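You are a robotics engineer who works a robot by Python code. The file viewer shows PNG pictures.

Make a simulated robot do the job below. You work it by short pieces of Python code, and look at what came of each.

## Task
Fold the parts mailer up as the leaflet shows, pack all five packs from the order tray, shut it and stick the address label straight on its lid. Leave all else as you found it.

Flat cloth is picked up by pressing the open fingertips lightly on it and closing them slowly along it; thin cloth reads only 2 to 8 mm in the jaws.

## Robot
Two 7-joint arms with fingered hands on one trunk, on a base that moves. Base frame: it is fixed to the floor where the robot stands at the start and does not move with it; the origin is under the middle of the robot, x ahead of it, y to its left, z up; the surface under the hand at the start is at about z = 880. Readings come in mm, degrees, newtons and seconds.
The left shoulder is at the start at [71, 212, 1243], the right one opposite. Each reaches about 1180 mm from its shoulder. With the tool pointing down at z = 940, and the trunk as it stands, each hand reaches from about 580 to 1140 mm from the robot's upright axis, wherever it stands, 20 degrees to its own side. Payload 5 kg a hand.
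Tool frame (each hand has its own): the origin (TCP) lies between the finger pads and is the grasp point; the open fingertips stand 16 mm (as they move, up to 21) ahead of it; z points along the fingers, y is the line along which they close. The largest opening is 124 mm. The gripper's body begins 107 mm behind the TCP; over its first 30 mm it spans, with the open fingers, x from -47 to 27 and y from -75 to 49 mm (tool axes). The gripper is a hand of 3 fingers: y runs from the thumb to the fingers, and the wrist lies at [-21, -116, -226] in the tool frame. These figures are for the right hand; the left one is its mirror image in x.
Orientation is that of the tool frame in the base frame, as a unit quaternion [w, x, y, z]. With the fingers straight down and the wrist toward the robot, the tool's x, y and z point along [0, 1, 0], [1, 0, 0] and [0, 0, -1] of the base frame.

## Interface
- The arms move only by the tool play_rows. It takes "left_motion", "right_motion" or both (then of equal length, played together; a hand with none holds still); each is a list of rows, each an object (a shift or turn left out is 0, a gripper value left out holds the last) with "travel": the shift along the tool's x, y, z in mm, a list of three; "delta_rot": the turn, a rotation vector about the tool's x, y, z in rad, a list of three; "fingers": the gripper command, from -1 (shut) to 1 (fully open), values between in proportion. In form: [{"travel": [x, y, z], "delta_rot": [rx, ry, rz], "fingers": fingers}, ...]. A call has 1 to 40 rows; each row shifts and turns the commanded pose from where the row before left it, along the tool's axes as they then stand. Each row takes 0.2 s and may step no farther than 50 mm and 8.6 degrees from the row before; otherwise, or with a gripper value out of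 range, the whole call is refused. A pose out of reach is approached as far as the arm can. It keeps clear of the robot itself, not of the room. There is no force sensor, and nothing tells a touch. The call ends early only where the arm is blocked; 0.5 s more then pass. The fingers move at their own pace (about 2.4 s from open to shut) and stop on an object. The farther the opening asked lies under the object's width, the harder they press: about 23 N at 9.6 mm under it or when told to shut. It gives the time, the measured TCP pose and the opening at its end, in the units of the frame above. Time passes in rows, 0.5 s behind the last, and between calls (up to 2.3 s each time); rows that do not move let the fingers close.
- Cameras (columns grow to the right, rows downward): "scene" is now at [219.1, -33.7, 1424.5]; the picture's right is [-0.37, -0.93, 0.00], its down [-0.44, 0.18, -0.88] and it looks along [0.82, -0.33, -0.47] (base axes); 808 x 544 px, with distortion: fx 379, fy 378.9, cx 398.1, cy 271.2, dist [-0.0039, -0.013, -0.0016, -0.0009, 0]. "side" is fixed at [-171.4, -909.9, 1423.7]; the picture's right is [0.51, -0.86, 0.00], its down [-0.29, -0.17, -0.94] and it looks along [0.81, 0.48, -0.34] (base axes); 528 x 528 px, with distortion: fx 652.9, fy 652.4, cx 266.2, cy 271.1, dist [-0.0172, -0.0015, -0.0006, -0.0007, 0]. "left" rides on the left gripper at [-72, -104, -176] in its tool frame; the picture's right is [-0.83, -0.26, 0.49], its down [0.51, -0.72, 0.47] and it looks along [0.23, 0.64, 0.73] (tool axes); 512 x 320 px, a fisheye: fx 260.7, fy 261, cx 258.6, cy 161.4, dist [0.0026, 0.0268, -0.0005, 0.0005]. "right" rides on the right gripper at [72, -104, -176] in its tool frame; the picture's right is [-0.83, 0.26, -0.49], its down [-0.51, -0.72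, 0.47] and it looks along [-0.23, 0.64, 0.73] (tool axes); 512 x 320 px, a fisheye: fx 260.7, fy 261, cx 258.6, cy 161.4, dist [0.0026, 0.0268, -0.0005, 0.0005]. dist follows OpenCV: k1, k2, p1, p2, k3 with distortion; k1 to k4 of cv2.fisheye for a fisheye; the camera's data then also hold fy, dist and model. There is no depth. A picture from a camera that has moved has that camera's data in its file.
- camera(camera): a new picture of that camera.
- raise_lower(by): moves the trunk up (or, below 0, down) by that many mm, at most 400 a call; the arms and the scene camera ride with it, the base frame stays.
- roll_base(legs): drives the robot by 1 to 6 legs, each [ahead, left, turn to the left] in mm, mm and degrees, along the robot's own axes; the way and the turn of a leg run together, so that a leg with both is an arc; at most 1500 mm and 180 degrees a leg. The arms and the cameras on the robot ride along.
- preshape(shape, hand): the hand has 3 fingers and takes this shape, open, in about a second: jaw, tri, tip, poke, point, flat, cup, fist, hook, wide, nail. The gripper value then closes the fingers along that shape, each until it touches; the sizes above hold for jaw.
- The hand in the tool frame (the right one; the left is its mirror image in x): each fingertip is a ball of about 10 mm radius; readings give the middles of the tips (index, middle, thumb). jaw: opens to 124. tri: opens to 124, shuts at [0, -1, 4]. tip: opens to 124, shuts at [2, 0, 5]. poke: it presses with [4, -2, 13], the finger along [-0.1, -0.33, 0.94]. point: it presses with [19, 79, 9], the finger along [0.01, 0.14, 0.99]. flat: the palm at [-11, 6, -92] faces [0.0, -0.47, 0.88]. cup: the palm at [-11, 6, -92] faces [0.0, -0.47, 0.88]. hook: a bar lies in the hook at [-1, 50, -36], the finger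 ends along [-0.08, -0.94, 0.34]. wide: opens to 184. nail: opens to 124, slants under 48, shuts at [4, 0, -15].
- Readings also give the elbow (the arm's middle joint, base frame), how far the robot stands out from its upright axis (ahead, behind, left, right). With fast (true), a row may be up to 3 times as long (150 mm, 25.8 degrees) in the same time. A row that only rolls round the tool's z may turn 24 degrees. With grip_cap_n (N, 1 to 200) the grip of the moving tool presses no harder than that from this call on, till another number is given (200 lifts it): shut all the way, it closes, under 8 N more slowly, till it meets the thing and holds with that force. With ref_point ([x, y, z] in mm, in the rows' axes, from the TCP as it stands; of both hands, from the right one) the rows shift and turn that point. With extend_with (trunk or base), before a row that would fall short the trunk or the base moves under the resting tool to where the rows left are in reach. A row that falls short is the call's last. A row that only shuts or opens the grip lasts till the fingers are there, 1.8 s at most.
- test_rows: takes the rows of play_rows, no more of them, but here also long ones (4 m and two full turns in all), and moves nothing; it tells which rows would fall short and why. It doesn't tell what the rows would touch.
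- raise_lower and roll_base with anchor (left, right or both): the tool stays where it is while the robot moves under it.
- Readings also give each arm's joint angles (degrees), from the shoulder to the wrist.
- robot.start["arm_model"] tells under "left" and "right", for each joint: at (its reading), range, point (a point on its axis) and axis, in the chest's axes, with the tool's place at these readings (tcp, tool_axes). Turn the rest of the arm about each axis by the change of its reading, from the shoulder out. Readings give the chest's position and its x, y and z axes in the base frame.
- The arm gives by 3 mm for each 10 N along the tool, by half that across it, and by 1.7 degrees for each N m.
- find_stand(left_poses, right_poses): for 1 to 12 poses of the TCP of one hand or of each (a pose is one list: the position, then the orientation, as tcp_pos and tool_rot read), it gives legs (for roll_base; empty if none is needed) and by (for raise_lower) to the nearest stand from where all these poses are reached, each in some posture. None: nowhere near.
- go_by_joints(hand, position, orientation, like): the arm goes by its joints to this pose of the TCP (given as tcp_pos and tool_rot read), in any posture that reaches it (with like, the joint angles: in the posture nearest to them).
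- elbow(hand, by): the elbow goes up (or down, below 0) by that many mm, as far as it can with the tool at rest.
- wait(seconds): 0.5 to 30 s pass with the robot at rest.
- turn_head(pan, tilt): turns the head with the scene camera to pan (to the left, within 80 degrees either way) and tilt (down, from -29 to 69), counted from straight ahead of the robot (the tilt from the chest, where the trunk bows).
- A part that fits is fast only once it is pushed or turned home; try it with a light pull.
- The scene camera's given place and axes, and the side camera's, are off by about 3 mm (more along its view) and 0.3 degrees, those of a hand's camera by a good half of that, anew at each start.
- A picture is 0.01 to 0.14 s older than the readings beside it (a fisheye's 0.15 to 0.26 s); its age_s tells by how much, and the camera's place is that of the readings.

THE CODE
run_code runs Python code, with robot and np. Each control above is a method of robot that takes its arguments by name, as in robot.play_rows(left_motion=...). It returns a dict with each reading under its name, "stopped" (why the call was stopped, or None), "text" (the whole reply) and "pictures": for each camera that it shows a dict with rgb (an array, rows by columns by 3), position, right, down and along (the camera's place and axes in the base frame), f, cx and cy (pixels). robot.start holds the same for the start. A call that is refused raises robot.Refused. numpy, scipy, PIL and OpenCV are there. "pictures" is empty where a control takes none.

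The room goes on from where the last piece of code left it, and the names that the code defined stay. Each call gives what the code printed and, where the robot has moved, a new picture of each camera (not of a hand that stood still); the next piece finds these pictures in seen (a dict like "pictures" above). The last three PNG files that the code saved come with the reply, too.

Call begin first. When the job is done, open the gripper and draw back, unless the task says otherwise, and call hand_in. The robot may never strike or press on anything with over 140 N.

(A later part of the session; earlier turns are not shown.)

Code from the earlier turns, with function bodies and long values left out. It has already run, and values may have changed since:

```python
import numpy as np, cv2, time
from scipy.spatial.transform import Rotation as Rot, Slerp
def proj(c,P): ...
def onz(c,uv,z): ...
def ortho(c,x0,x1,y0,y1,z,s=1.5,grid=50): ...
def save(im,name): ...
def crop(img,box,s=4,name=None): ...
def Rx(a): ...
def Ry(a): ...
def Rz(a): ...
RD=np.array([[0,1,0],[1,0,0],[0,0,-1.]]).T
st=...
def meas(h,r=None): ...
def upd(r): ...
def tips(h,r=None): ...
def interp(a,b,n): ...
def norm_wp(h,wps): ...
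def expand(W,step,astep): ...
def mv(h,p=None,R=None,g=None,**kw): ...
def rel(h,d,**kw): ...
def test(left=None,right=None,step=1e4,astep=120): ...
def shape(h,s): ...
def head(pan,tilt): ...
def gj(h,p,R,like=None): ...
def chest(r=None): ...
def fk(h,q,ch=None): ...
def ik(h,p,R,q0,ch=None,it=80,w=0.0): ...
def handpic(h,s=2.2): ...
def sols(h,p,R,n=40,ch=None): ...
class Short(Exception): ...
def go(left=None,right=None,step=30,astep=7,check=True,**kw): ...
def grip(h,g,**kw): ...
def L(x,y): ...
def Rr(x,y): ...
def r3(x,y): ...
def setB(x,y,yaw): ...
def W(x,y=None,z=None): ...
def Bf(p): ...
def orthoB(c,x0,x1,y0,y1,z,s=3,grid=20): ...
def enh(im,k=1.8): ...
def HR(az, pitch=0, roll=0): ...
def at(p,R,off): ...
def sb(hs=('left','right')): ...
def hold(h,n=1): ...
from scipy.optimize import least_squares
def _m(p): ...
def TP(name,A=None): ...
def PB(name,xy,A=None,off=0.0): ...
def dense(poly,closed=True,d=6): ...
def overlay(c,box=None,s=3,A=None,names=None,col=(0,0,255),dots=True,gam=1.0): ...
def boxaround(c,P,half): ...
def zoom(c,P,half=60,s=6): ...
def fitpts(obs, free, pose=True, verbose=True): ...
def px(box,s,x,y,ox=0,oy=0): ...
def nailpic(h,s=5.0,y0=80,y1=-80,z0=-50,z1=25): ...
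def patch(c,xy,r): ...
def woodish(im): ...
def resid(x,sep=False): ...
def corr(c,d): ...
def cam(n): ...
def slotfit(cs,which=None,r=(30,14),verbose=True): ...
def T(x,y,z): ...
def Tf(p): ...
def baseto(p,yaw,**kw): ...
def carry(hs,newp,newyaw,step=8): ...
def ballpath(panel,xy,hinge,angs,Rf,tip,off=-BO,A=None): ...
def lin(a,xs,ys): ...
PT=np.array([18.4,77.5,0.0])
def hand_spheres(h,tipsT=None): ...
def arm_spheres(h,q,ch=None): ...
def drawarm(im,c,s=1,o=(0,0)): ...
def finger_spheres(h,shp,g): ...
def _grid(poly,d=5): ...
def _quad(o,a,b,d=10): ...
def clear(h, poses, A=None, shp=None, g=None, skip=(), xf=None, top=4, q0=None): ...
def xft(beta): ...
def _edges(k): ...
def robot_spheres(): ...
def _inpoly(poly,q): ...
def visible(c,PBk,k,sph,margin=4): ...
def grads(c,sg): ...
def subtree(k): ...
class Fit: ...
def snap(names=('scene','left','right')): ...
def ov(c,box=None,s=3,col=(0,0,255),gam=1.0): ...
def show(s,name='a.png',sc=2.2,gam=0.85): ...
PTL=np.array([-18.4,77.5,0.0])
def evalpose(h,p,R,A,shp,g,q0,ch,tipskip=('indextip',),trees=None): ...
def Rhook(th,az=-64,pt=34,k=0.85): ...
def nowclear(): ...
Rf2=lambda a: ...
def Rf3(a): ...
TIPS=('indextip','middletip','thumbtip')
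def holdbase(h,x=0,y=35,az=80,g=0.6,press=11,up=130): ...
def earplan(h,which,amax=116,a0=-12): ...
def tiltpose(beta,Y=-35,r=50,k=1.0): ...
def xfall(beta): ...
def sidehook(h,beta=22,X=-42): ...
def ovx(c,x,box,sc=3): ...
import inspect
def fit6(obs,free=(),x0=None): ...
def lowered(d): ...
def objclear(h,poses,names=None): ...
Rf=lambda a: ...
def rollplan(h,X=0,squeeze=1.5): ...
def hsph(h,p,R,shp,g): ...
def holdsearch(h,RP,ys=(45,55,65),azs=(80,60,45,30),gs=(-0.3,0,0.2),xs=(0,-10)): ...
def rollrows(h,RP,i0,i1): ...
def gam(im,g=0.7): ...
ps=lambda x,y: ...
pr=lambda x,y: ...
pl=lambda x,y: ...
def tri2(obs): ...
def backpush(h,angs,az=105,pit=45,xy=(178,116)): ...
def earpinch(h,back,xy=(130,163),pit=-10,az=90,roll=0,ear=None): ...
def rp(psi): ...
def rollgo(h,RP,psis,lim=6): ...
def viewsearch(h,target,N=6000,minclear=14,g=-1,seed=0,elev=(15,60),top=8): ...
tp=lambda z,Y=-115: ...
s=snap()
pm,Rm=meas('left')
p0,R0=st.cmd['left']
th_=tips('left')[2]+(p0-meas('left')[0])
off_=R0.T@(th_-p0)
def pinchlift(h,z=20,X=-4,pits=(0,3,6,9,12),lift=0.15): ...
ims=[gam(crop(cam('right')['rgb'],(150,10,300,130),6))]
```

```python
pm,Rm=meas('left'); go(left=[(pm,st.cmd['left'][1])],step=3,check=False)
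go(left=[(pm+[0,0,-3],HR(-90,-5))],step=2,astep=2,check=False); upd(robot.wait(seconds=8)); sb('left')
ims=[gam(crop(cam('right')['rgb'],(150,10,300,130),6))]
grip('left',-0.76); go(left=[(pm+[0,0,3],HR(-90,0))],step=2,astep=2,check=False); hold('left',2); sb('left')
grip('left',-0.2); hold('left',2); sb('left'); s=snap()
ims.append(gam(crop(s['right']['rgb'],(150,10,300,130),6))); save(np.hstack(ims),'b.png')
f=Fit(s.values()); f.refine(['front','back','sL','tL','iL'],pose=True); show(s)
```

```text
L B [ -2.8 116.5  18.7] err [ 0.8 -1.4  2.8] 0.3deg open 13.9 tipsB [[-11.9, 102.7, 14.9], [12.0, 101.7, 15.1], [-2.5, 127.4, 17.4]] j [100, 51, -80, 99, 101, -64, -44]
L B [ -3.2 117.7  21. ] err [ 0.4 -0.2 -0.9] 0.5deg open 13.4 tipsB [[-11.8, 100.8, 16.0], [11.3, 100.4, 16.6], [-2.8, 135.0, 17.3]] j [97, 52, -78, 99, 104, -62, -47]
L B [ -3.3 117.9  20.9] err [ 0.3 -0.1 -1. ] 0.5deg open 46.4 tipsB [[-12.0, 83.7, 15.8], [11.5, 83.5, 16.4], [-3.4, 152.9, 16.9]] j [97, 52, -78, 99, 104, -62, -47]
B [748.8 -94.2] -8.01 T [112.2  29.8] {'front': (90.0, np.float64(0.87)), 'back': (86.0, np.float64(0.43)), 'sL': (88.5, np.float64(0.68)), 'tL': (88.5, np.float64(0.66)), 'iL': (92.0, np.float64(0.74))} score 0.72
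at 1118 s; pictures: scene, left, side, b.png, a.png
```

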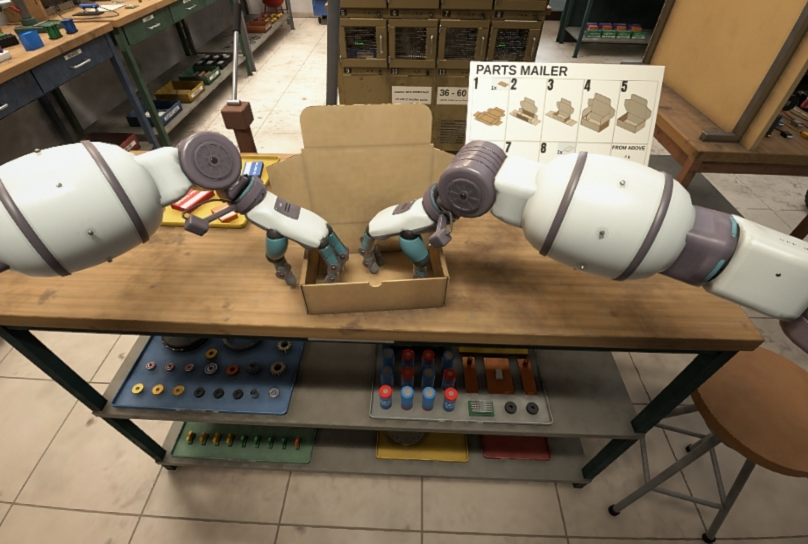

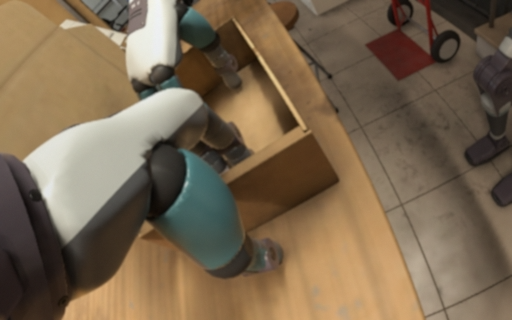

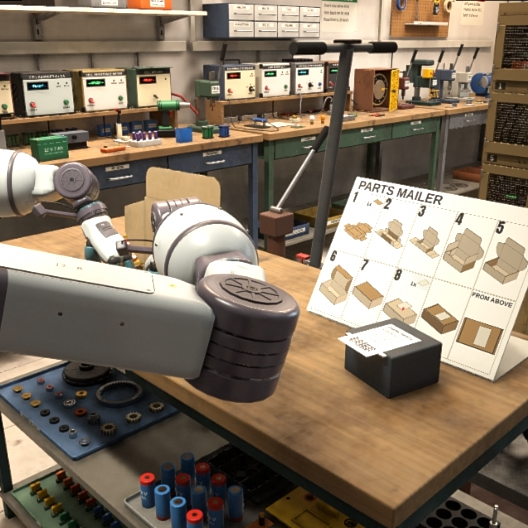

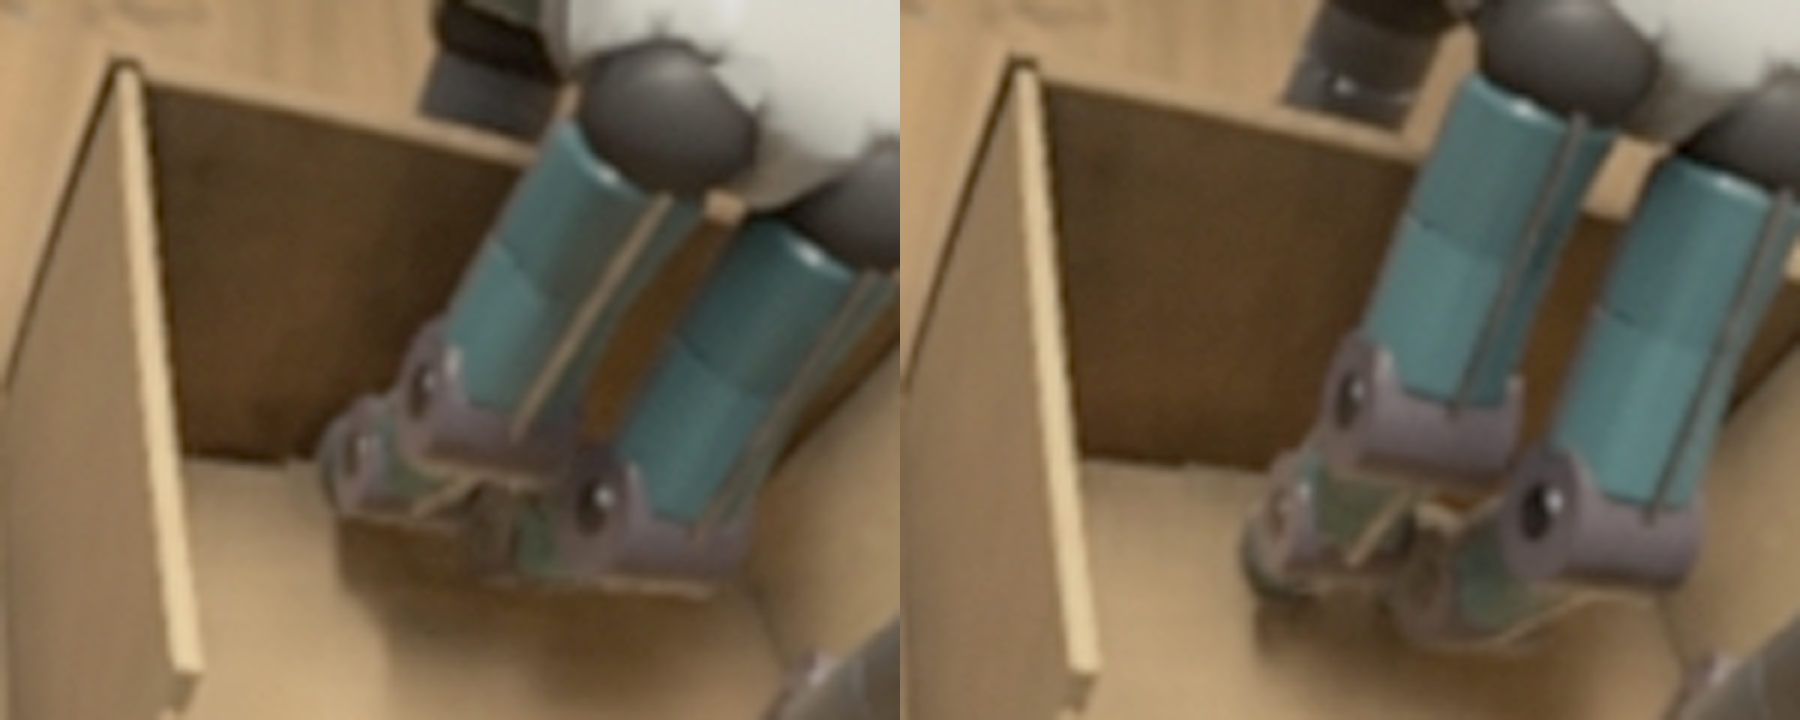

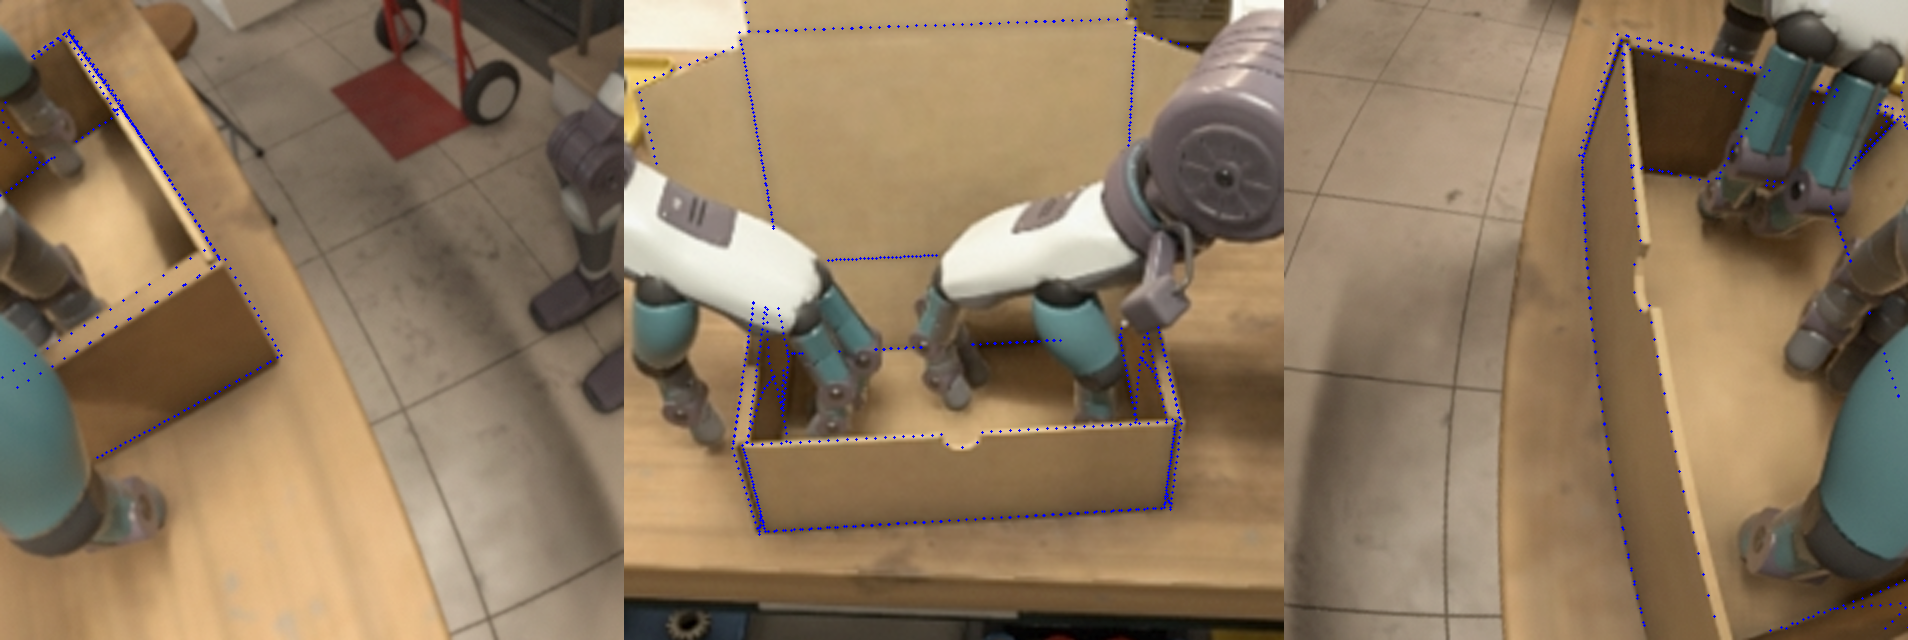

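```python
st.A.update(sL=90,tL=89,iL=90,sR=90,tR=89,iR=90)
pl_,Rl=st.cmd['left']; pr_,Rr=st.cmd['right']
go(left=[(pl_+[0,0,20],Rl)],right=[(pr_+[0,0,25],Rr)],step=8); go(left=[(pl_+[0,0,120],Rl)],right=[(pr_+[0,0,130],Rr)],step=20)
RL=HR(-60,10); RR=HR(60,10)
tl=lambda z,Y=111: (at(W(-5,Y,z),RL,PTL),RL); tr=lambda z,Y=111: (at(W(-5,-Y,z),RR,PT),RR)
go(left=[tl(175)],right=[tr(175)],step=25); shape('left','point'); shape('right','point')
s=snap(); f=Fit(s.values()); f.refine(['front','back','lid','sL','sR'],pose=True); show(s)
clear('left',[tl(130),tl(86)],top=6); clear('right',[tr(130),tr(86)],top=6)
```

```text
B [747.8 -95.2] -7.84 T [111.5  28.6] {'front': (89.0, np.float64(0.86)), 'back': (86.0, np.float64(0.82)), 'lid': (-0.5, 0.0), 'sL': (88.5, np.float64(0.77)), 'sR': (90.5, np.float64(0.74))} score 0.77
left clear: [('indextip/iL', -1, 1), ('indextip/tL', -1, 1), ('indextip/sL', 4, 1), ('index1/tL', 8, 1), ('index1/iL', 8, 1), ('index1/sL', 10, 1)]
right clear: [('indextip/tR', -2, 1), ('indextip/iR', -2, 1), ('indextip/sR', 2, 1), ('index1/iR', 9, 1), ('index1/tR', 9, 1), ('index1/sR', 9, 1)]
at 1128 s; pictures: scene, right, left, side, a.png
```

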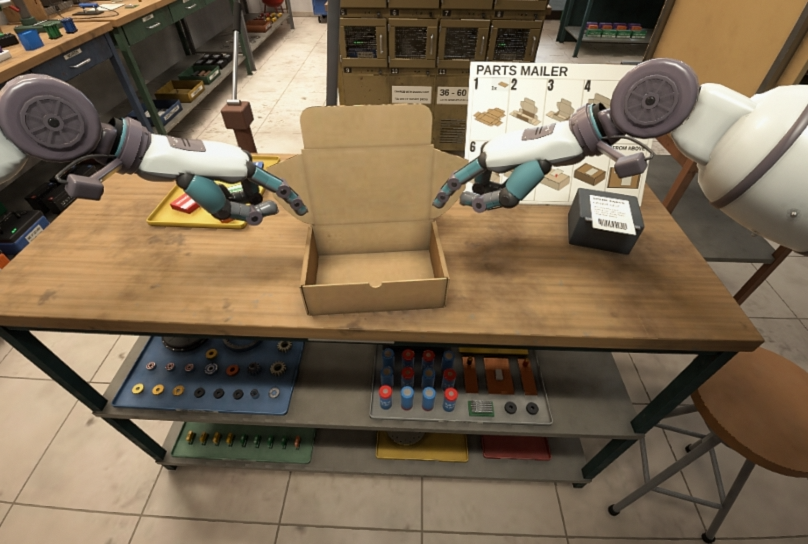

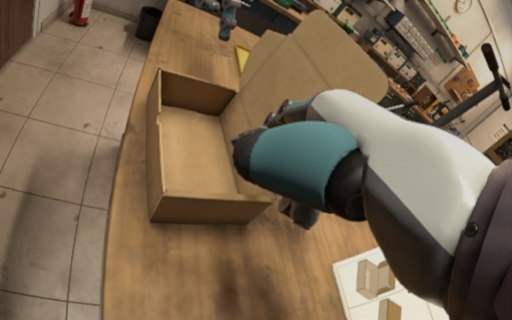

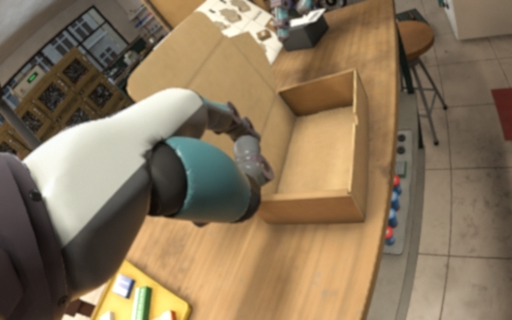

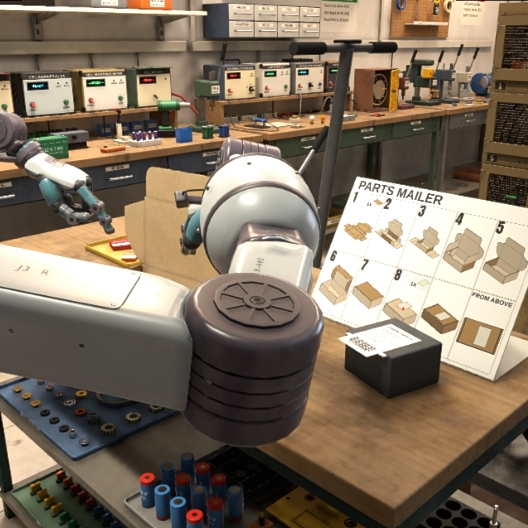

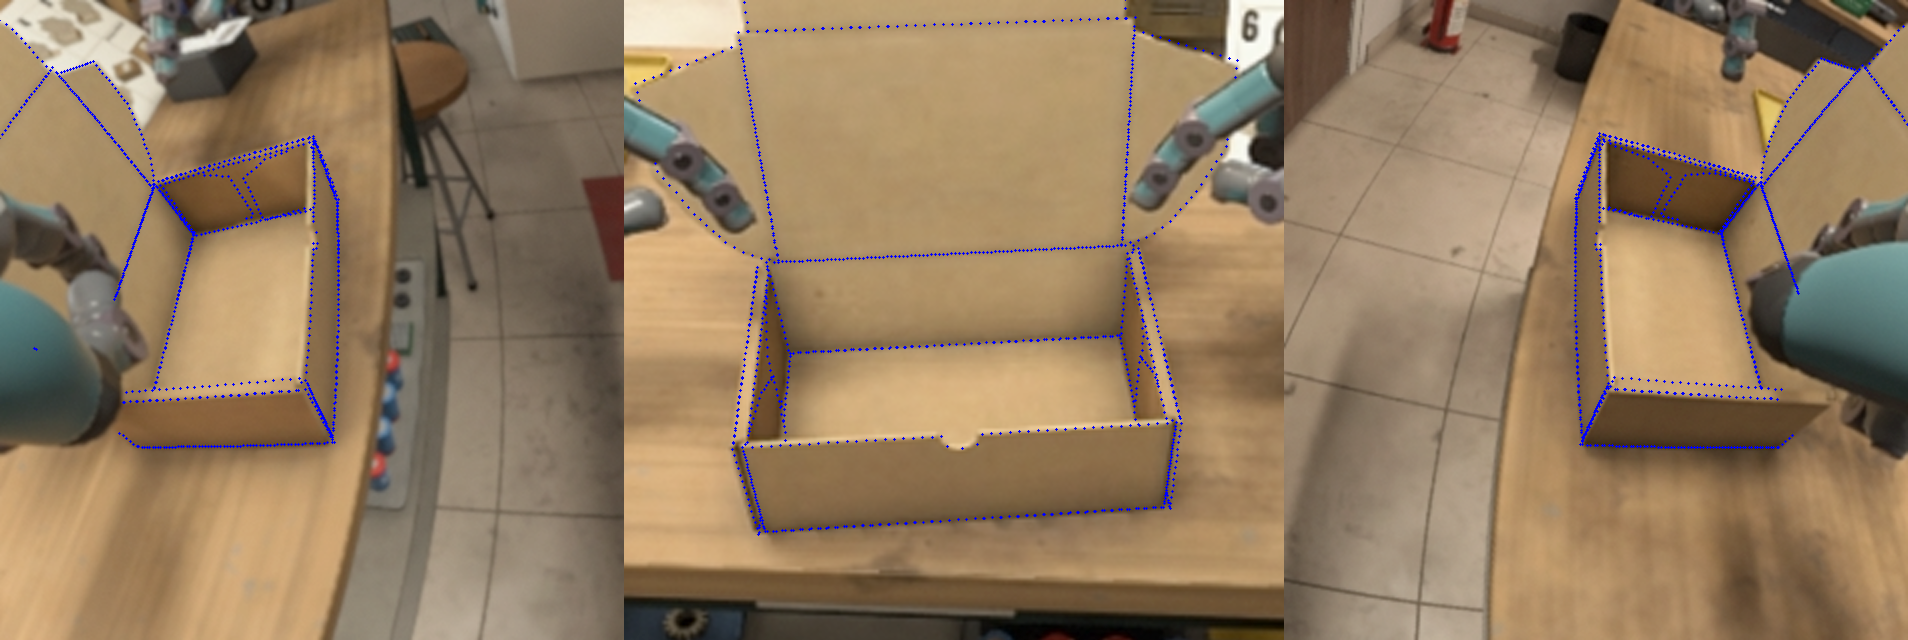

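```python
go(left=[tl(95,116)],right=[tr(95,116)],step=20)
for z in (88,84,81,78):
    go(left=[tl(z,116)],right=[tr(z,116)],step=4,check=False); hold('left',1); print(z,Bf(tips('left'))[0].round(1),Bf(tips('right'))[0].round(1),[round((meas(h)[0]-st.cmd[h][0])[2],1) for h in ('left','right')])
upd(robot.wait(seconds=25)); print(Bf(tips('left'))[0].round(1),Bf(tips('right'))[0].round(1))
s=snap()
go(left=[tl(100,116)],right=[tr(100,116)],step=6); go(left=[tl(190,135)],right=[tr(190,135)],step=25)
save(np.hstack([crop(s['left']['rgb'],(200,40,400,260),3),crop(s['scene']['rgb'],(265,150,485,326),3.75),crop(s['right']['rgb'],(112,40,312,260),3)]),'a.png')
```

```text
88 [ -6.6 114.4  86.8] [  -2.9 -115.6   86.6] [np.float64(-0.7), np.float64(-1.2)]
84 [ -5.1 115.   84.3] [  -4.2 -113.9   83.9] [np.float64(0.2), np.float64(0.3)]
81 [ -4.9 114.   82.8] [  -2.8 -115.2   85.1] [np.float64(0.7), np.float64(2.5)]
78 [ -3.8 114.4  83.8] [  -2.4 -116.    84.6] [np.float64(3.1), np.float64(4.7)]
[ -4.7 114.7  83.7] [  -3.9 -116.2   84.7]
at 1162 s; pictures: scene, right, left, side
```

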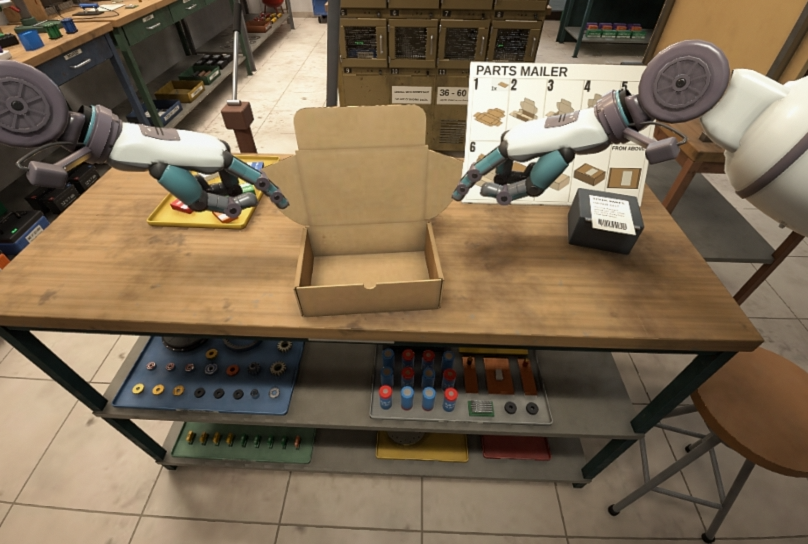

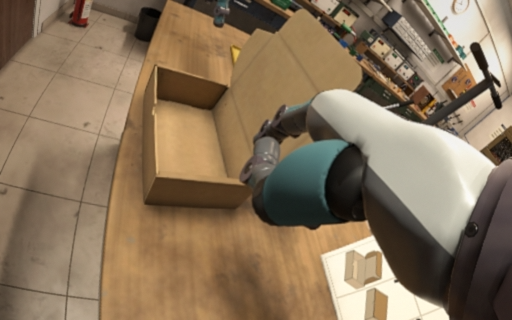

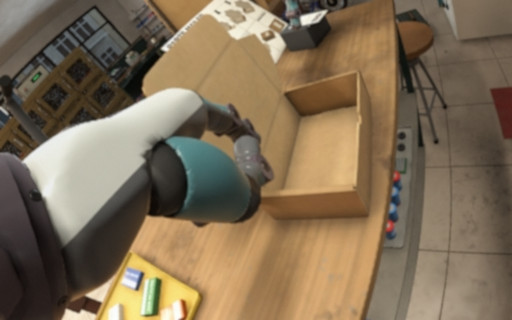

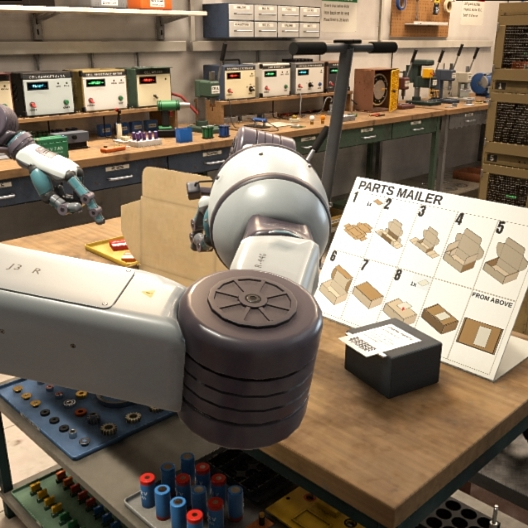

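```python
s=snap(); f=Fit(s.values()); f.pose(['base','front','back','sL','sR']); f.refine(['front','back','lid','sL','sR','iL','iR'],pose=True); show(s)
shape('left','jaw'); grip('left',0.3); shape('right','jaw'); grip('right',0.3)
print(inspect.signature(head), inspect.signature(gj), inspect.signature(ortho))
print(st.last['robot x, y, heading'], st.last.get('trunk travel'), [k for k in st.last if k not in('pictures','text')])
```

```text
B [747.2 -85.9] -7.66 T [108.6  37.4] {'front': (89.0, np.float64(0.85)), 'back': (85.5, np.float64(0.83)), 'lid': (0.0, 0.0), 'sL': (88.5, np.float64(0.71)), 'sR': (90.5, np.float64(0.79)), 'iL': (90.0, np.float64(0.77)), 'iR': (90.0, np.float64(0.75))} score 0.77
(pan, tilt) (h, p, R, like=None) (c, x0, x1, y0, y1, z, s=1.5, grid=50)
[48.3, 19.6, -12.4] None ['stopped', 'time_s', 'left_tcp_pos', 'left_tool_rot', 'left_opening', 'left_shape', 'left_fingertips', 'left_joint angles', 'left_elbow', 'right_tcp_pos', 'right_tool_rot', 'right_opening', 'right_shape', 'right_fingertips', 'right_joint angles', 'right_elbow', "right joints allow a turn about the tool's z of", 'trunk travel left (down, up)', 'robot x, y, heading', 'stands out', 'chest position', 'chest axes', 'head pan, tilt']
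at 1166 s; pictures: scene, right, left, side, a.png
```

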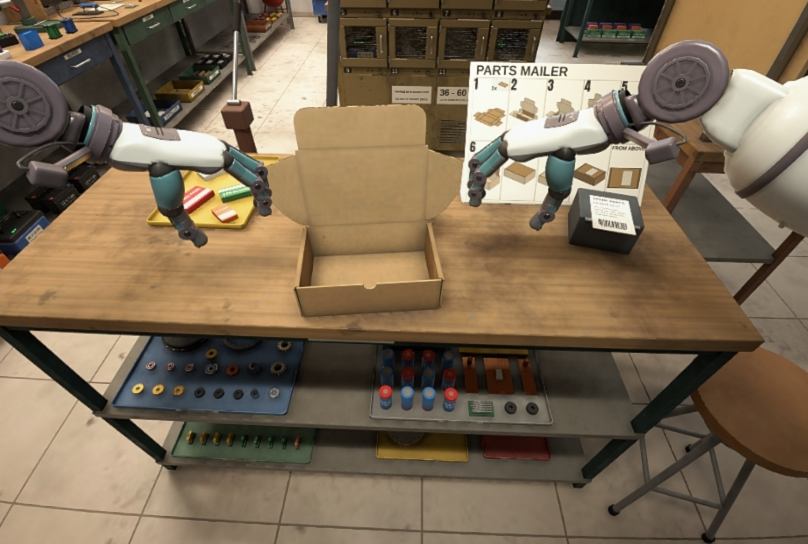

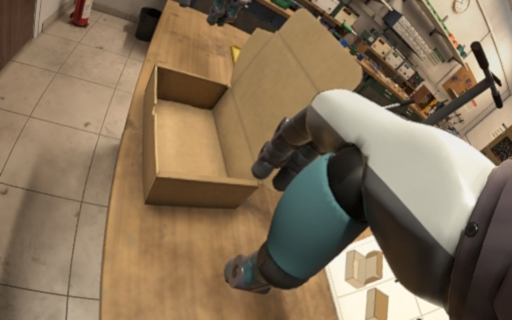

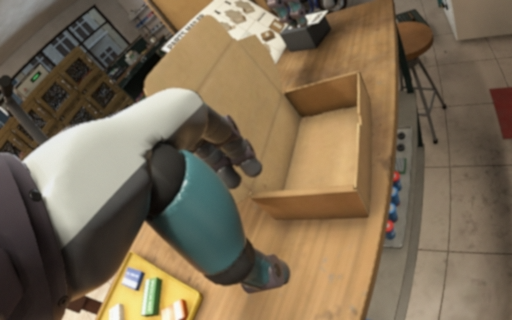

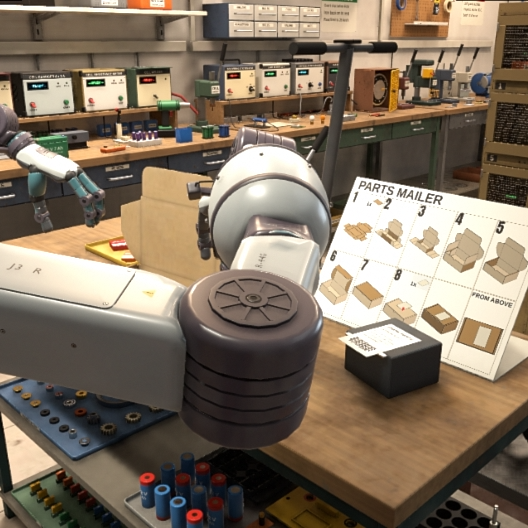

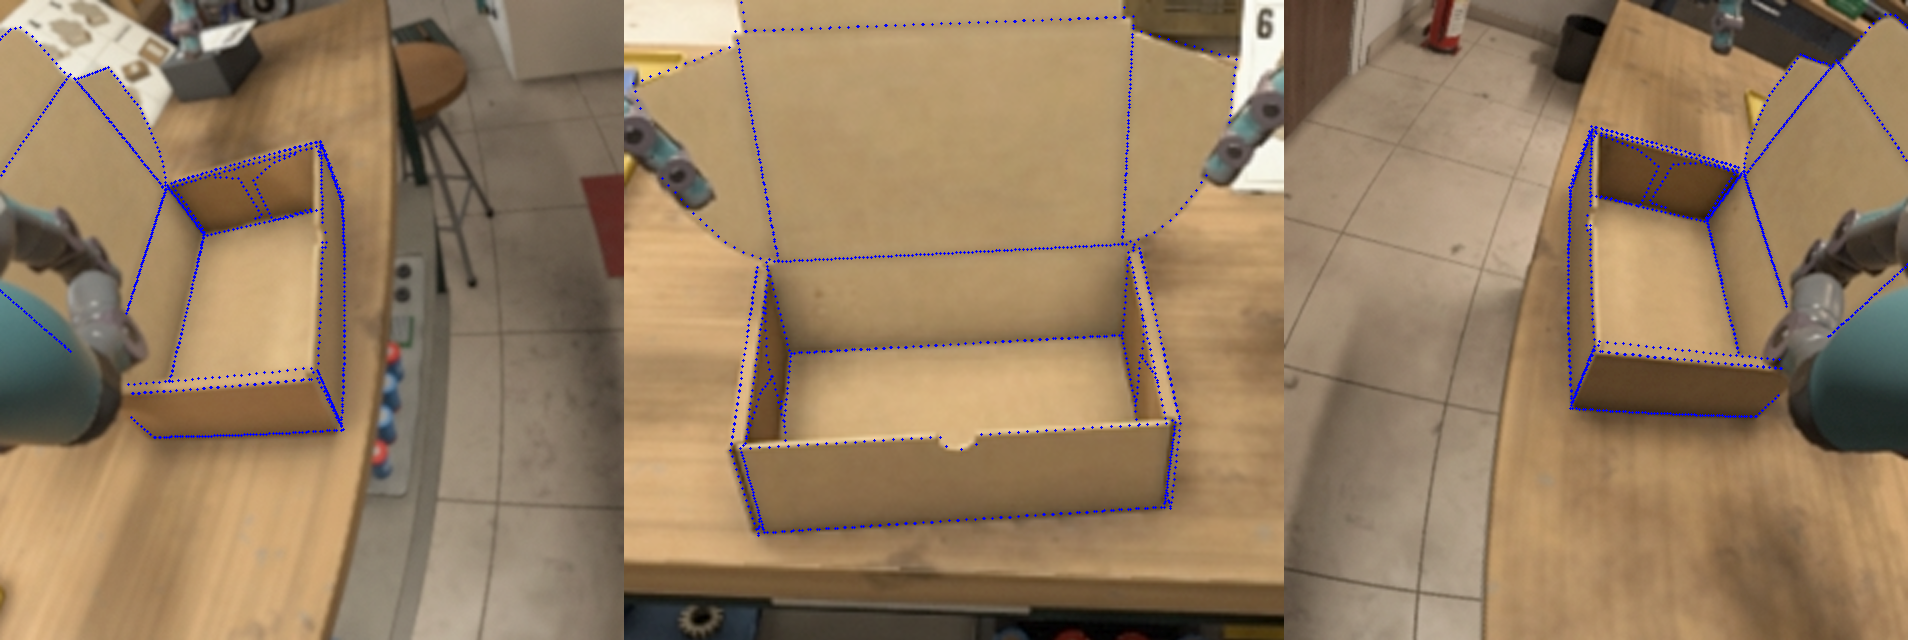

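```python
def HW(az,pitch=0,roll=0): return Rz(az)@Rx(roll)@Ry(-pitch)@RD
v1=(np.array([760,330,1100.]),HW(-40,5)); v2=(np.array([1020,400,1040.]),HW(-25,-5))
print(test(left=[v1,v2])[:200]); clear('left',interp(st.cmd['left'],v1,5)+interp(v1,v2,5),top=3)
go(left=[v1,v2],step=35)
head(25,38); hold('left',2)
s=snap(('scene','left')); sb('left')
save(crop(s['left']['rgb'],(150,0,512,320),4),'a.png'); save(zoom(s['scene'],np.array([1150,240,890.]),(100,70),7),'b.png')
```

```text
every row is in reach
left fingertips at the last pose, as now bent (base frame): [[1063.0, 369.0, 1029.0], [1074.0, 392.0, 1029.0], [976.0, 420.0, 1039.0]]
left clear: [('middle1/wL', 70, 0), ('middletip/wL', 73, 0), ('middle0/wL', 78, 0)]
L B [211.  516.6 158.9] err [ 5.4 -1.3 -1.1] 0.4deg open 81.5 tipsB [[253.7, 492.9, 149.1], [262.6, 517.0, 149.6], [162.0, 531.1, 159.0]] j [110, 59, -73, 62, 88, -66, -12]
at 1172 s; pictures: scene, left, side, a.png, b.png
```

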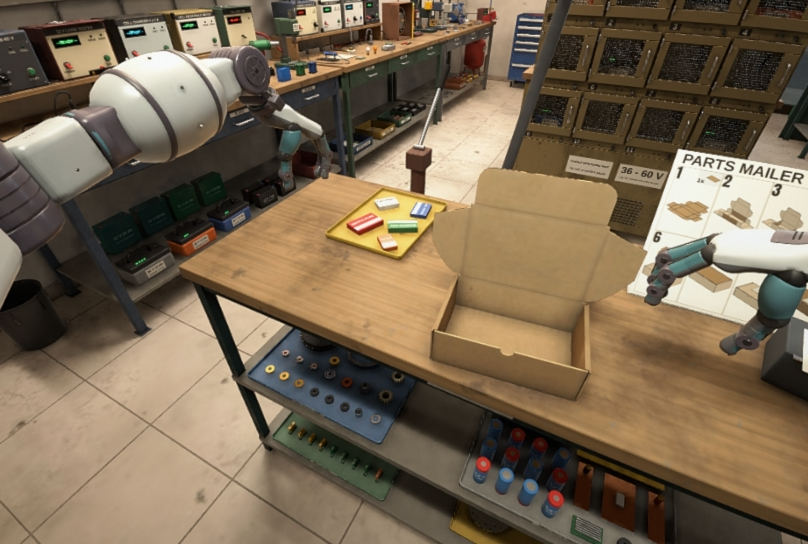

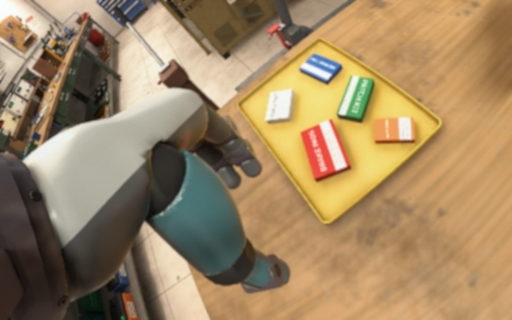

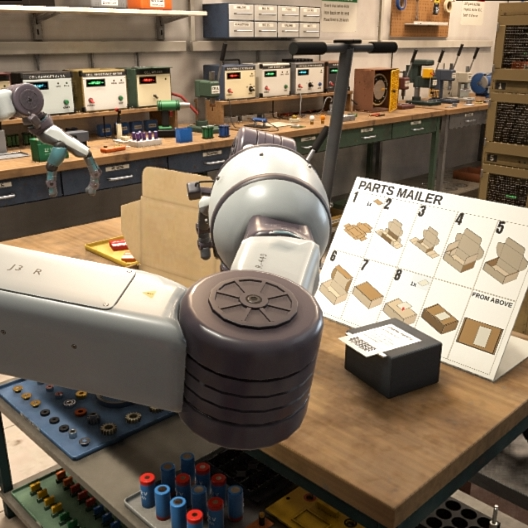

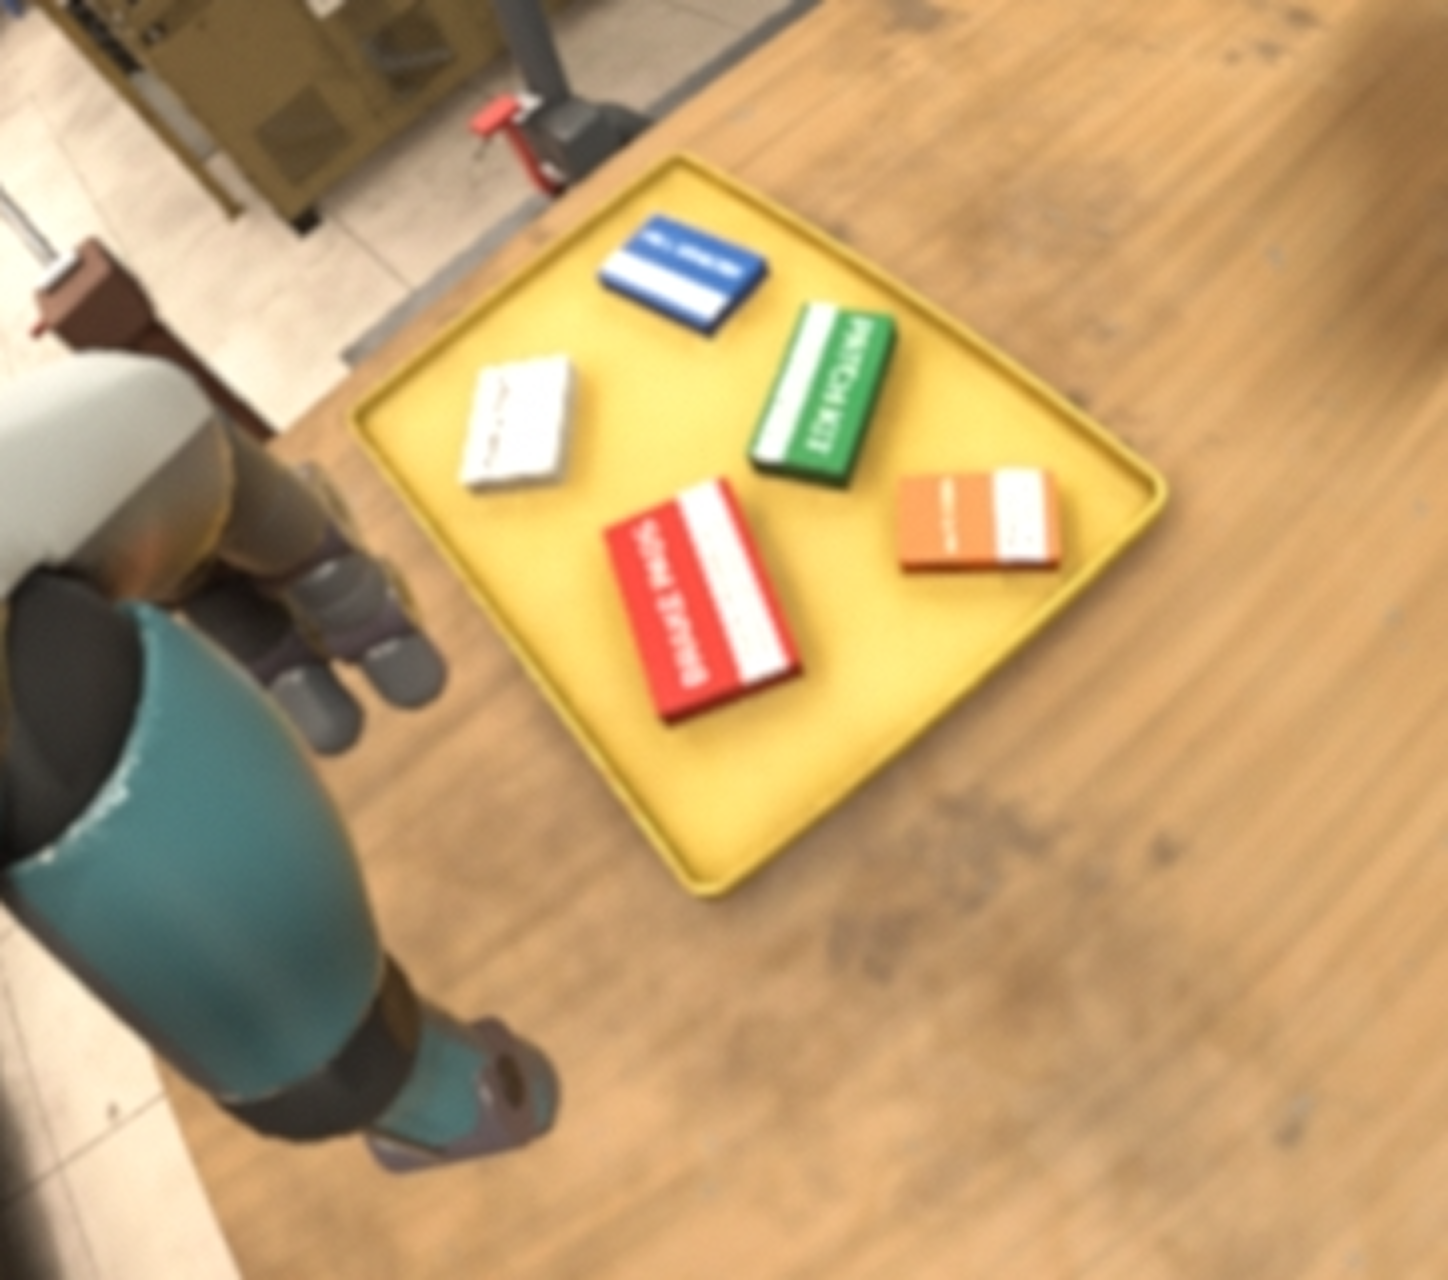

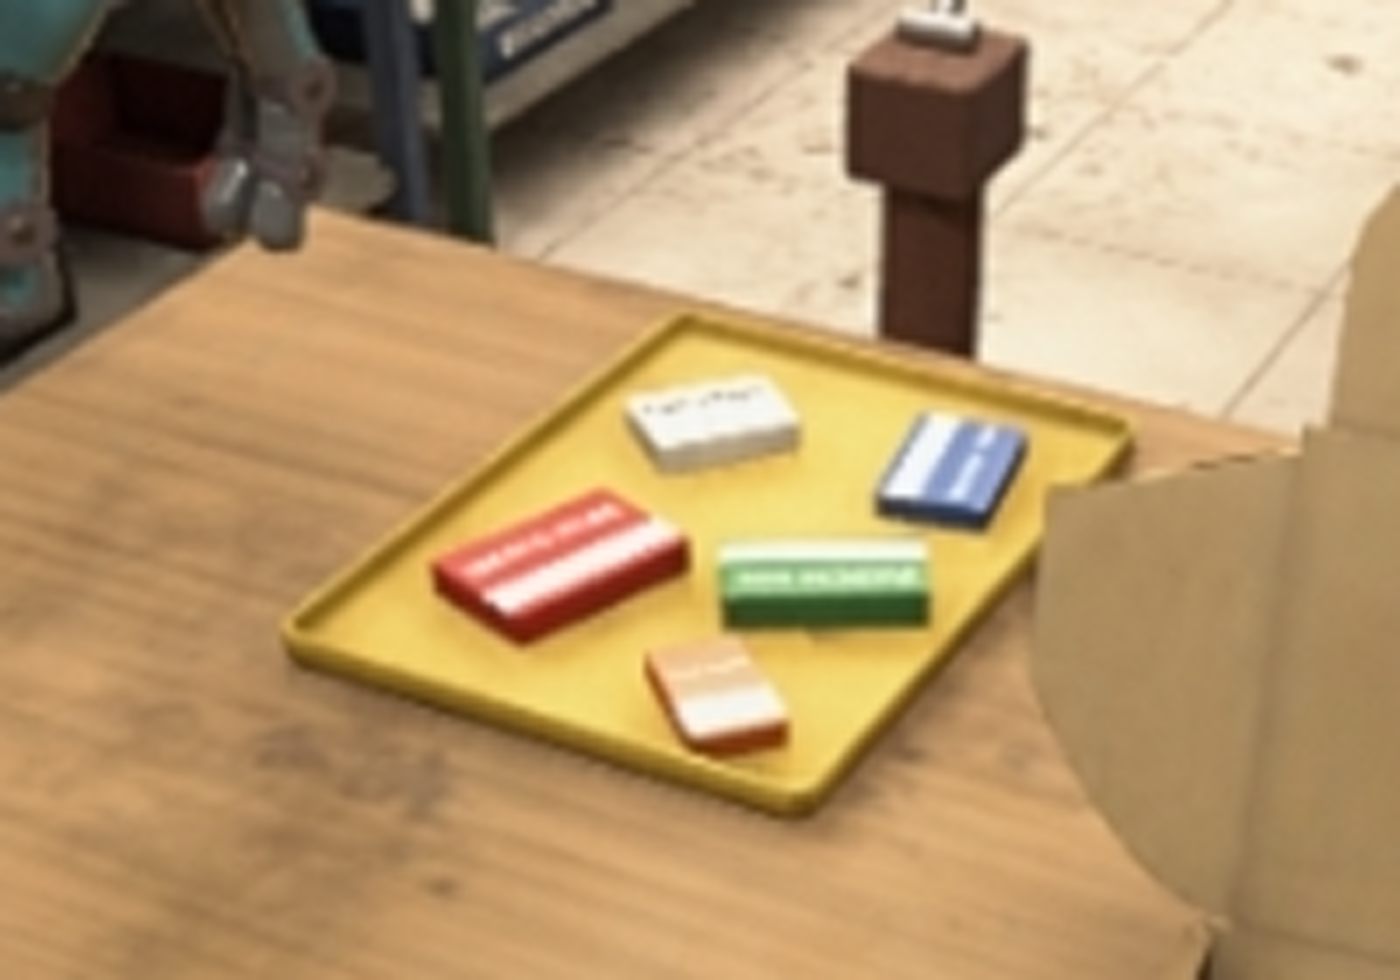

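```python
bs=boxaround(s['scene'],np.array([1150,240,890.]),(100,70))
pl=lambda x,y: px((150,0,512,320),4,x,y); ps=lambda x,y: px(bs,7,x,y)
PICK={'red':([(604,529),(723,477),(801,660),(667,711)],[(433,566),(603,489),(688,534),(517,617)],[(434,590),(518,643),(690,566)]),
 'green':([(805,304),(895,317),(848,472),(752,458)],[(718,543),(927,538),(931,590),(722,596)],[(722,628),(931,622)]),
 'orange':([(897,474),(1049,469),(1061,560),(901,564)],[(645,652),(736,635),(790,716),(694,738)],[(696,757),(790,738)]),
 'blue':([(653,215),(768,259),(712,324),(599,270)],[(920,413),(1029,424),(985,511),(877,498)],[(877,515),(985,530)]),
 'white':([(484,365),(569,355),(559,473),(463,483)],[(622,396),(760,372),(800,420),(659,449)],[(661,473),(801,445)])}
def corners(x,z): # x: cx,cy,yaw,L,Wd
    return np.array([np.r_[x[:2]+Rz(x[2])[:2,:2]@[a*x[3]/2,b*x[4]/2],z] for a,b in ((1,1),(-1,1),(-1,-1),(1,-1))])
PACK={}
for k,(a,b,c_) in PICK.items():
    P_=np.array([onz(s['left'],pl(*u),898) for u in a]); e1,e2=P_[1]-P_[0],P_[2]-P_[1]
    if np.linalg.norm(e2)>np.linalg.norm(e1): e1,e2=e2,e1
    x0=np.r_[P_.mean(0)[:2],np.degrees(np.arctan2(e1[1],e1[0])),np.linalg.norm(e1),np.linalg.norm(e2),898,883]
    def res(x):
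        out=[]
        for cc,us,z,w in ((s['left'],[pl(*u) for u in a],x[5],1),(s['scene'],[ps(*u) for u in b],x[5],1),(s['scene'],[ps(*u) for u in c_],x[6],1)):
            uv=proj(cc,corners(x,z))
            for u in us: d=uv-np.array(u); out+=list(w*d[np.argmin(np.linalg.norm(d,axis=1))])
        return np.array(out)
    r=least_squares(res,x0); x=r.x; x[2]=(x[2]+90)%180-90; PACK[k]=x; print(k,x.round(1),'h',round(x[5]-x[6],1),'rms',np.sqrt((r.fun**2).mean()).round(2))
TRAY=np.array([tri2([(s['left'],pl(*u)),(s['scene'],ps(*v))])[0] for u,v in (((705,893),(283,628)),((1166,490),(803,800)),((678,152),(1134,428)),((350,418),(684,313)))]); print(TRAY.round(0))
```

```text
red [1089.1  281.6  -34.2   83.2   50.2  896.1  884.7] h 11.3 rms 0.27
green [1096.7  182.2  -73.5   77.7   38.7  896.8  884.8] h 12.0 rms 0.44
orange [1017.4  204.2   32.5   56.9   36.3  892.6  885.2] h 7.4 rms 0.43
blue [1195.8  149.7   -4.1   71.8   42.7  893.1  885.3] h 7.8 rms 0.34
white [1210.3  253.4  -55.7   62.9   43.8  896.5  885.3] h 11.2 rms 0.45
[[1019.  366.  893.]
 [ 962.  160.  890.]
 [1246.   82.  891.]
 [1304.  289.  891.]]
at 1172 s; pictures: none, as the robot has not moved
```

```python
def quat(R): q=Rot.from_matrix(R).as_quat(); return [float(q[3]),float(q[0]),float(q[1]),float(q[2])]
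def pose7(p,R): return [float(x) for x in p]+quat(R)
GR={'red':(PACK['red'][2],83),'green':(PACK['green'][2]+90,39),'orange':(PACK['orange'][2]-90,36),'blue':(PACK['blue'][2],72),'white':(PACK['white'][2],63)}
PL={'green':(30,43,-85),'red':(-26,-26,-90),'white':(27,-30,-85)}
poses=[pose7([*PACK[k][:2],z],HW(GR[k][0])) for k in GR for z in (898,)]+[pose7([*PACK[k][:2],1030],HW(GR[k][0])) for k in ('blue','white')]+[pose7(W(x,y,18),HR(a)) for x,y,a in PL.values()]
print(st.last['stands out'],st.last['trunk travel left (down, up)'])
r=robot.find_stand(left_poses=poses); print(r['text'])
for k,(x,y,a) in PL.items(): print(k); clear('left',[(W(x,y,18),HR(a)),(W(x,y,90),HR(a))],g=(GR[k][1]+8)/62-1,skip=[(t,b) for t in TIPS+('index1','middle1') for b in ('base','table')],top=5)
```

```text
[969.0, 260.0, 713.0, 699.0] [-438.0, 125.0]
legs: [[300.0, 75.0, 0.0]]
by: 0.0
green
left clear: [('wristj/wL', 5, 0), ('thumb0/iL', 5, 0), ('thumb0/tL', 5, 0), ('thumb0/eBL', 5, 0), ('thenar/tL', 6, 0)]
red
left clear: [('middle0/eFR', 2, 0), ('middle0/iR', 4, 0), ('middle1/eFR', 4, 0), ('middle1/iR', 6, 0), ('middle0/tR', 7, 0)]
white
left clear: [('wristj/tuck', -7, 0), ('wristj/lid', -6, 0), ('wristj/wL', -2, 0), ('middle0/iR', 3, 0), ('middle0/eBR', 6, 0)]
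at 1172 s; pictures: scene, side
```

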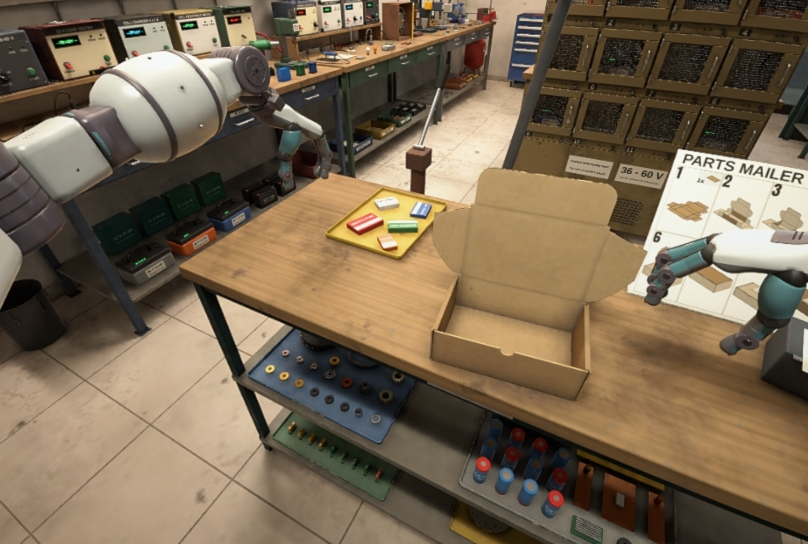

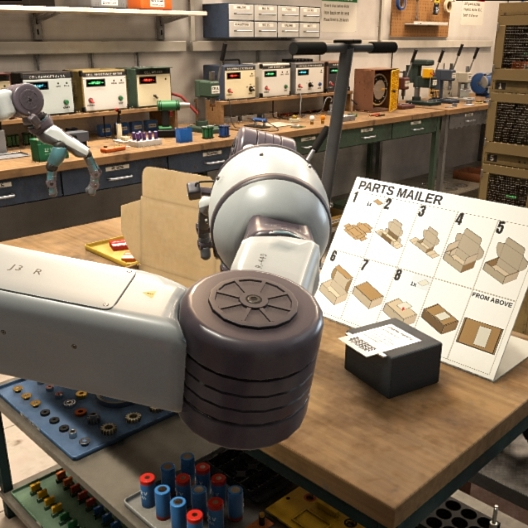

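```python
picks={k:(np.array([*PACK[k][:2],898.]),HW(GR[k][0])) for k in GR}
picks['blueU']=(picks['blue'][0]+[0,0,60],picks['blue'][1]); picks['whiteU']=(picks['white'][0]+[0,0,60],picks['white'][1])
places={'g':(W(25,43,18),HR(-80)),'r':(W(-24,-22,18),HR(-90)),'w':(W(25,-26,18),HR(-75)),'rU':(W(-24,-22,130),HR(-90))}
hd=st.last['robot x, y, heading'][2]
for fw in (120,170,220,270):
    for lf in (0,75,150):
        d=Rz(hd)@[fw,lf,0]; out=[]
        for k,(p_,R_) in {**picks,**places}.items():
            q,e,_=ik('left',p_-d,R_,[100,50,-78,100,90,-60,-20]); out.append('%s %d(j4 %d)'%(k,e,q[3]))
        print(fw,lf,' '.join(out))
```

```text
120 0 red 0(j4 78) green 0(j4 88) orange 0(j4 87) blue 0(j4 65) white 0(j4 28) blueU 0(j4 67) whiteU 0(j4 32) g 0(j4 117) r 0(j4 119) w 0(j4 117) rU 0(j4 121)
120 75 red 0(j4 84) green 0(j4 90) orange 0(j4 91) blue 0(j4 68) white 0(j4 43) blueU 0(j4 70) whiteU 0(j4 45) g 0(j4 116) r 0(j4 117) w 0(j4 114) rU 0(j4 119)
120 150 red 0(j4 89) green 0(j4 90) orange 0(j4 95) blue 0(j4 69) white 0(j4 51) blueU 0(j4 71) whiteU 0(j4 53) g 0(j4 113) r 0(j4 113) w 0(j4 110) rU 0(j4 115)
170 0 red 0(j4 87) green 0(j4 97) orange 0(j4 95) blue 0(j4 77) white 0(j4 50) blueU 0(j4 78) whiteU 0(j4 52) g 0(j4 124) r 0(j4 126) w 0(j4 124) rU 0(j4 129)
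170 75 red 0(j4 93) green 0(j4 99) orange 0(j4 100) blue 0(j4 79) white 0(j4 59) blueU 0(j4 81) whiteU 0(j4 61) g 0(j4 123) r 0(j4 124) w 0(j4 121) rU 0(j4 126)
170 150 red 0(j4 98) green 0(j4 99) orange 0(j4 103) blue 0(j4 81) white 0(j4 65) blueU 0(j4 82) whiteU 0(j4 67) g 0(j4 121) r 0(j4 120) w 0(j4 117) rU 0(j4 122)
220 0 red 0(j4 95) green 0(j4 105) orange 0(j4 103) blue 0(j4 87) white 0(j4 63) blueU 0(j4 88) whiteU 0(j4 65) g 0(j4 131) r 0(j4 133) w 0(j4 131) rU 0(j4 136)
220 75 red 0(j4 101) green 0(j4 107) orange 0(j4 108) blue 0(j4 89) white 0(j4 71) blueU 0(j4 91) whiteU 0(j4 72) g 0(j4 130) r 0(j4 131) w 0(j4 128) rU 0(j4 133)
220 150 red 0(j4 106) green 0(j4 107) orange 0(j4 111) blue 0(j4 90) white 0(j4 76) blueU 0(j4 92) whiteU 0(j4 78) g 0(j4 127) r 0(j4 126) w 0(j4 124) rU 0(j4 128)
270 0 red 0(j4 103) green 0(j4 113) orange 0(j4 110) blue 0(j4 96) white 0(j4 74) blueU 0(j4 97) whiteU 0(j4 76) g 0(j4 138) r 0(j4 140) w 0(j4 137) rU 10(j4 141)
270 75 red 0(j4 109) green 0(j4 115) orange 0(j4 115) blue 0(j4 98) white 0(j4 81) blueU 0(j4 100) whiteU 0(j4 83) g 0(j4 137) r 0(j4 137) w 0(j4 135) rU 0(j4 139)
270 150 red 0(j4 113) green 0(j4 115) orange 0(j4 118) blue 0(j4 99) white 0(j4 86) blueU 0(j4 101) whiteU 0(j4 88) g 0(j4 134) r 0(j4 132) w 0(j4 130) rU 0(j4 135)
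at 1172 s; pictures: none, as the robot has not moved
```

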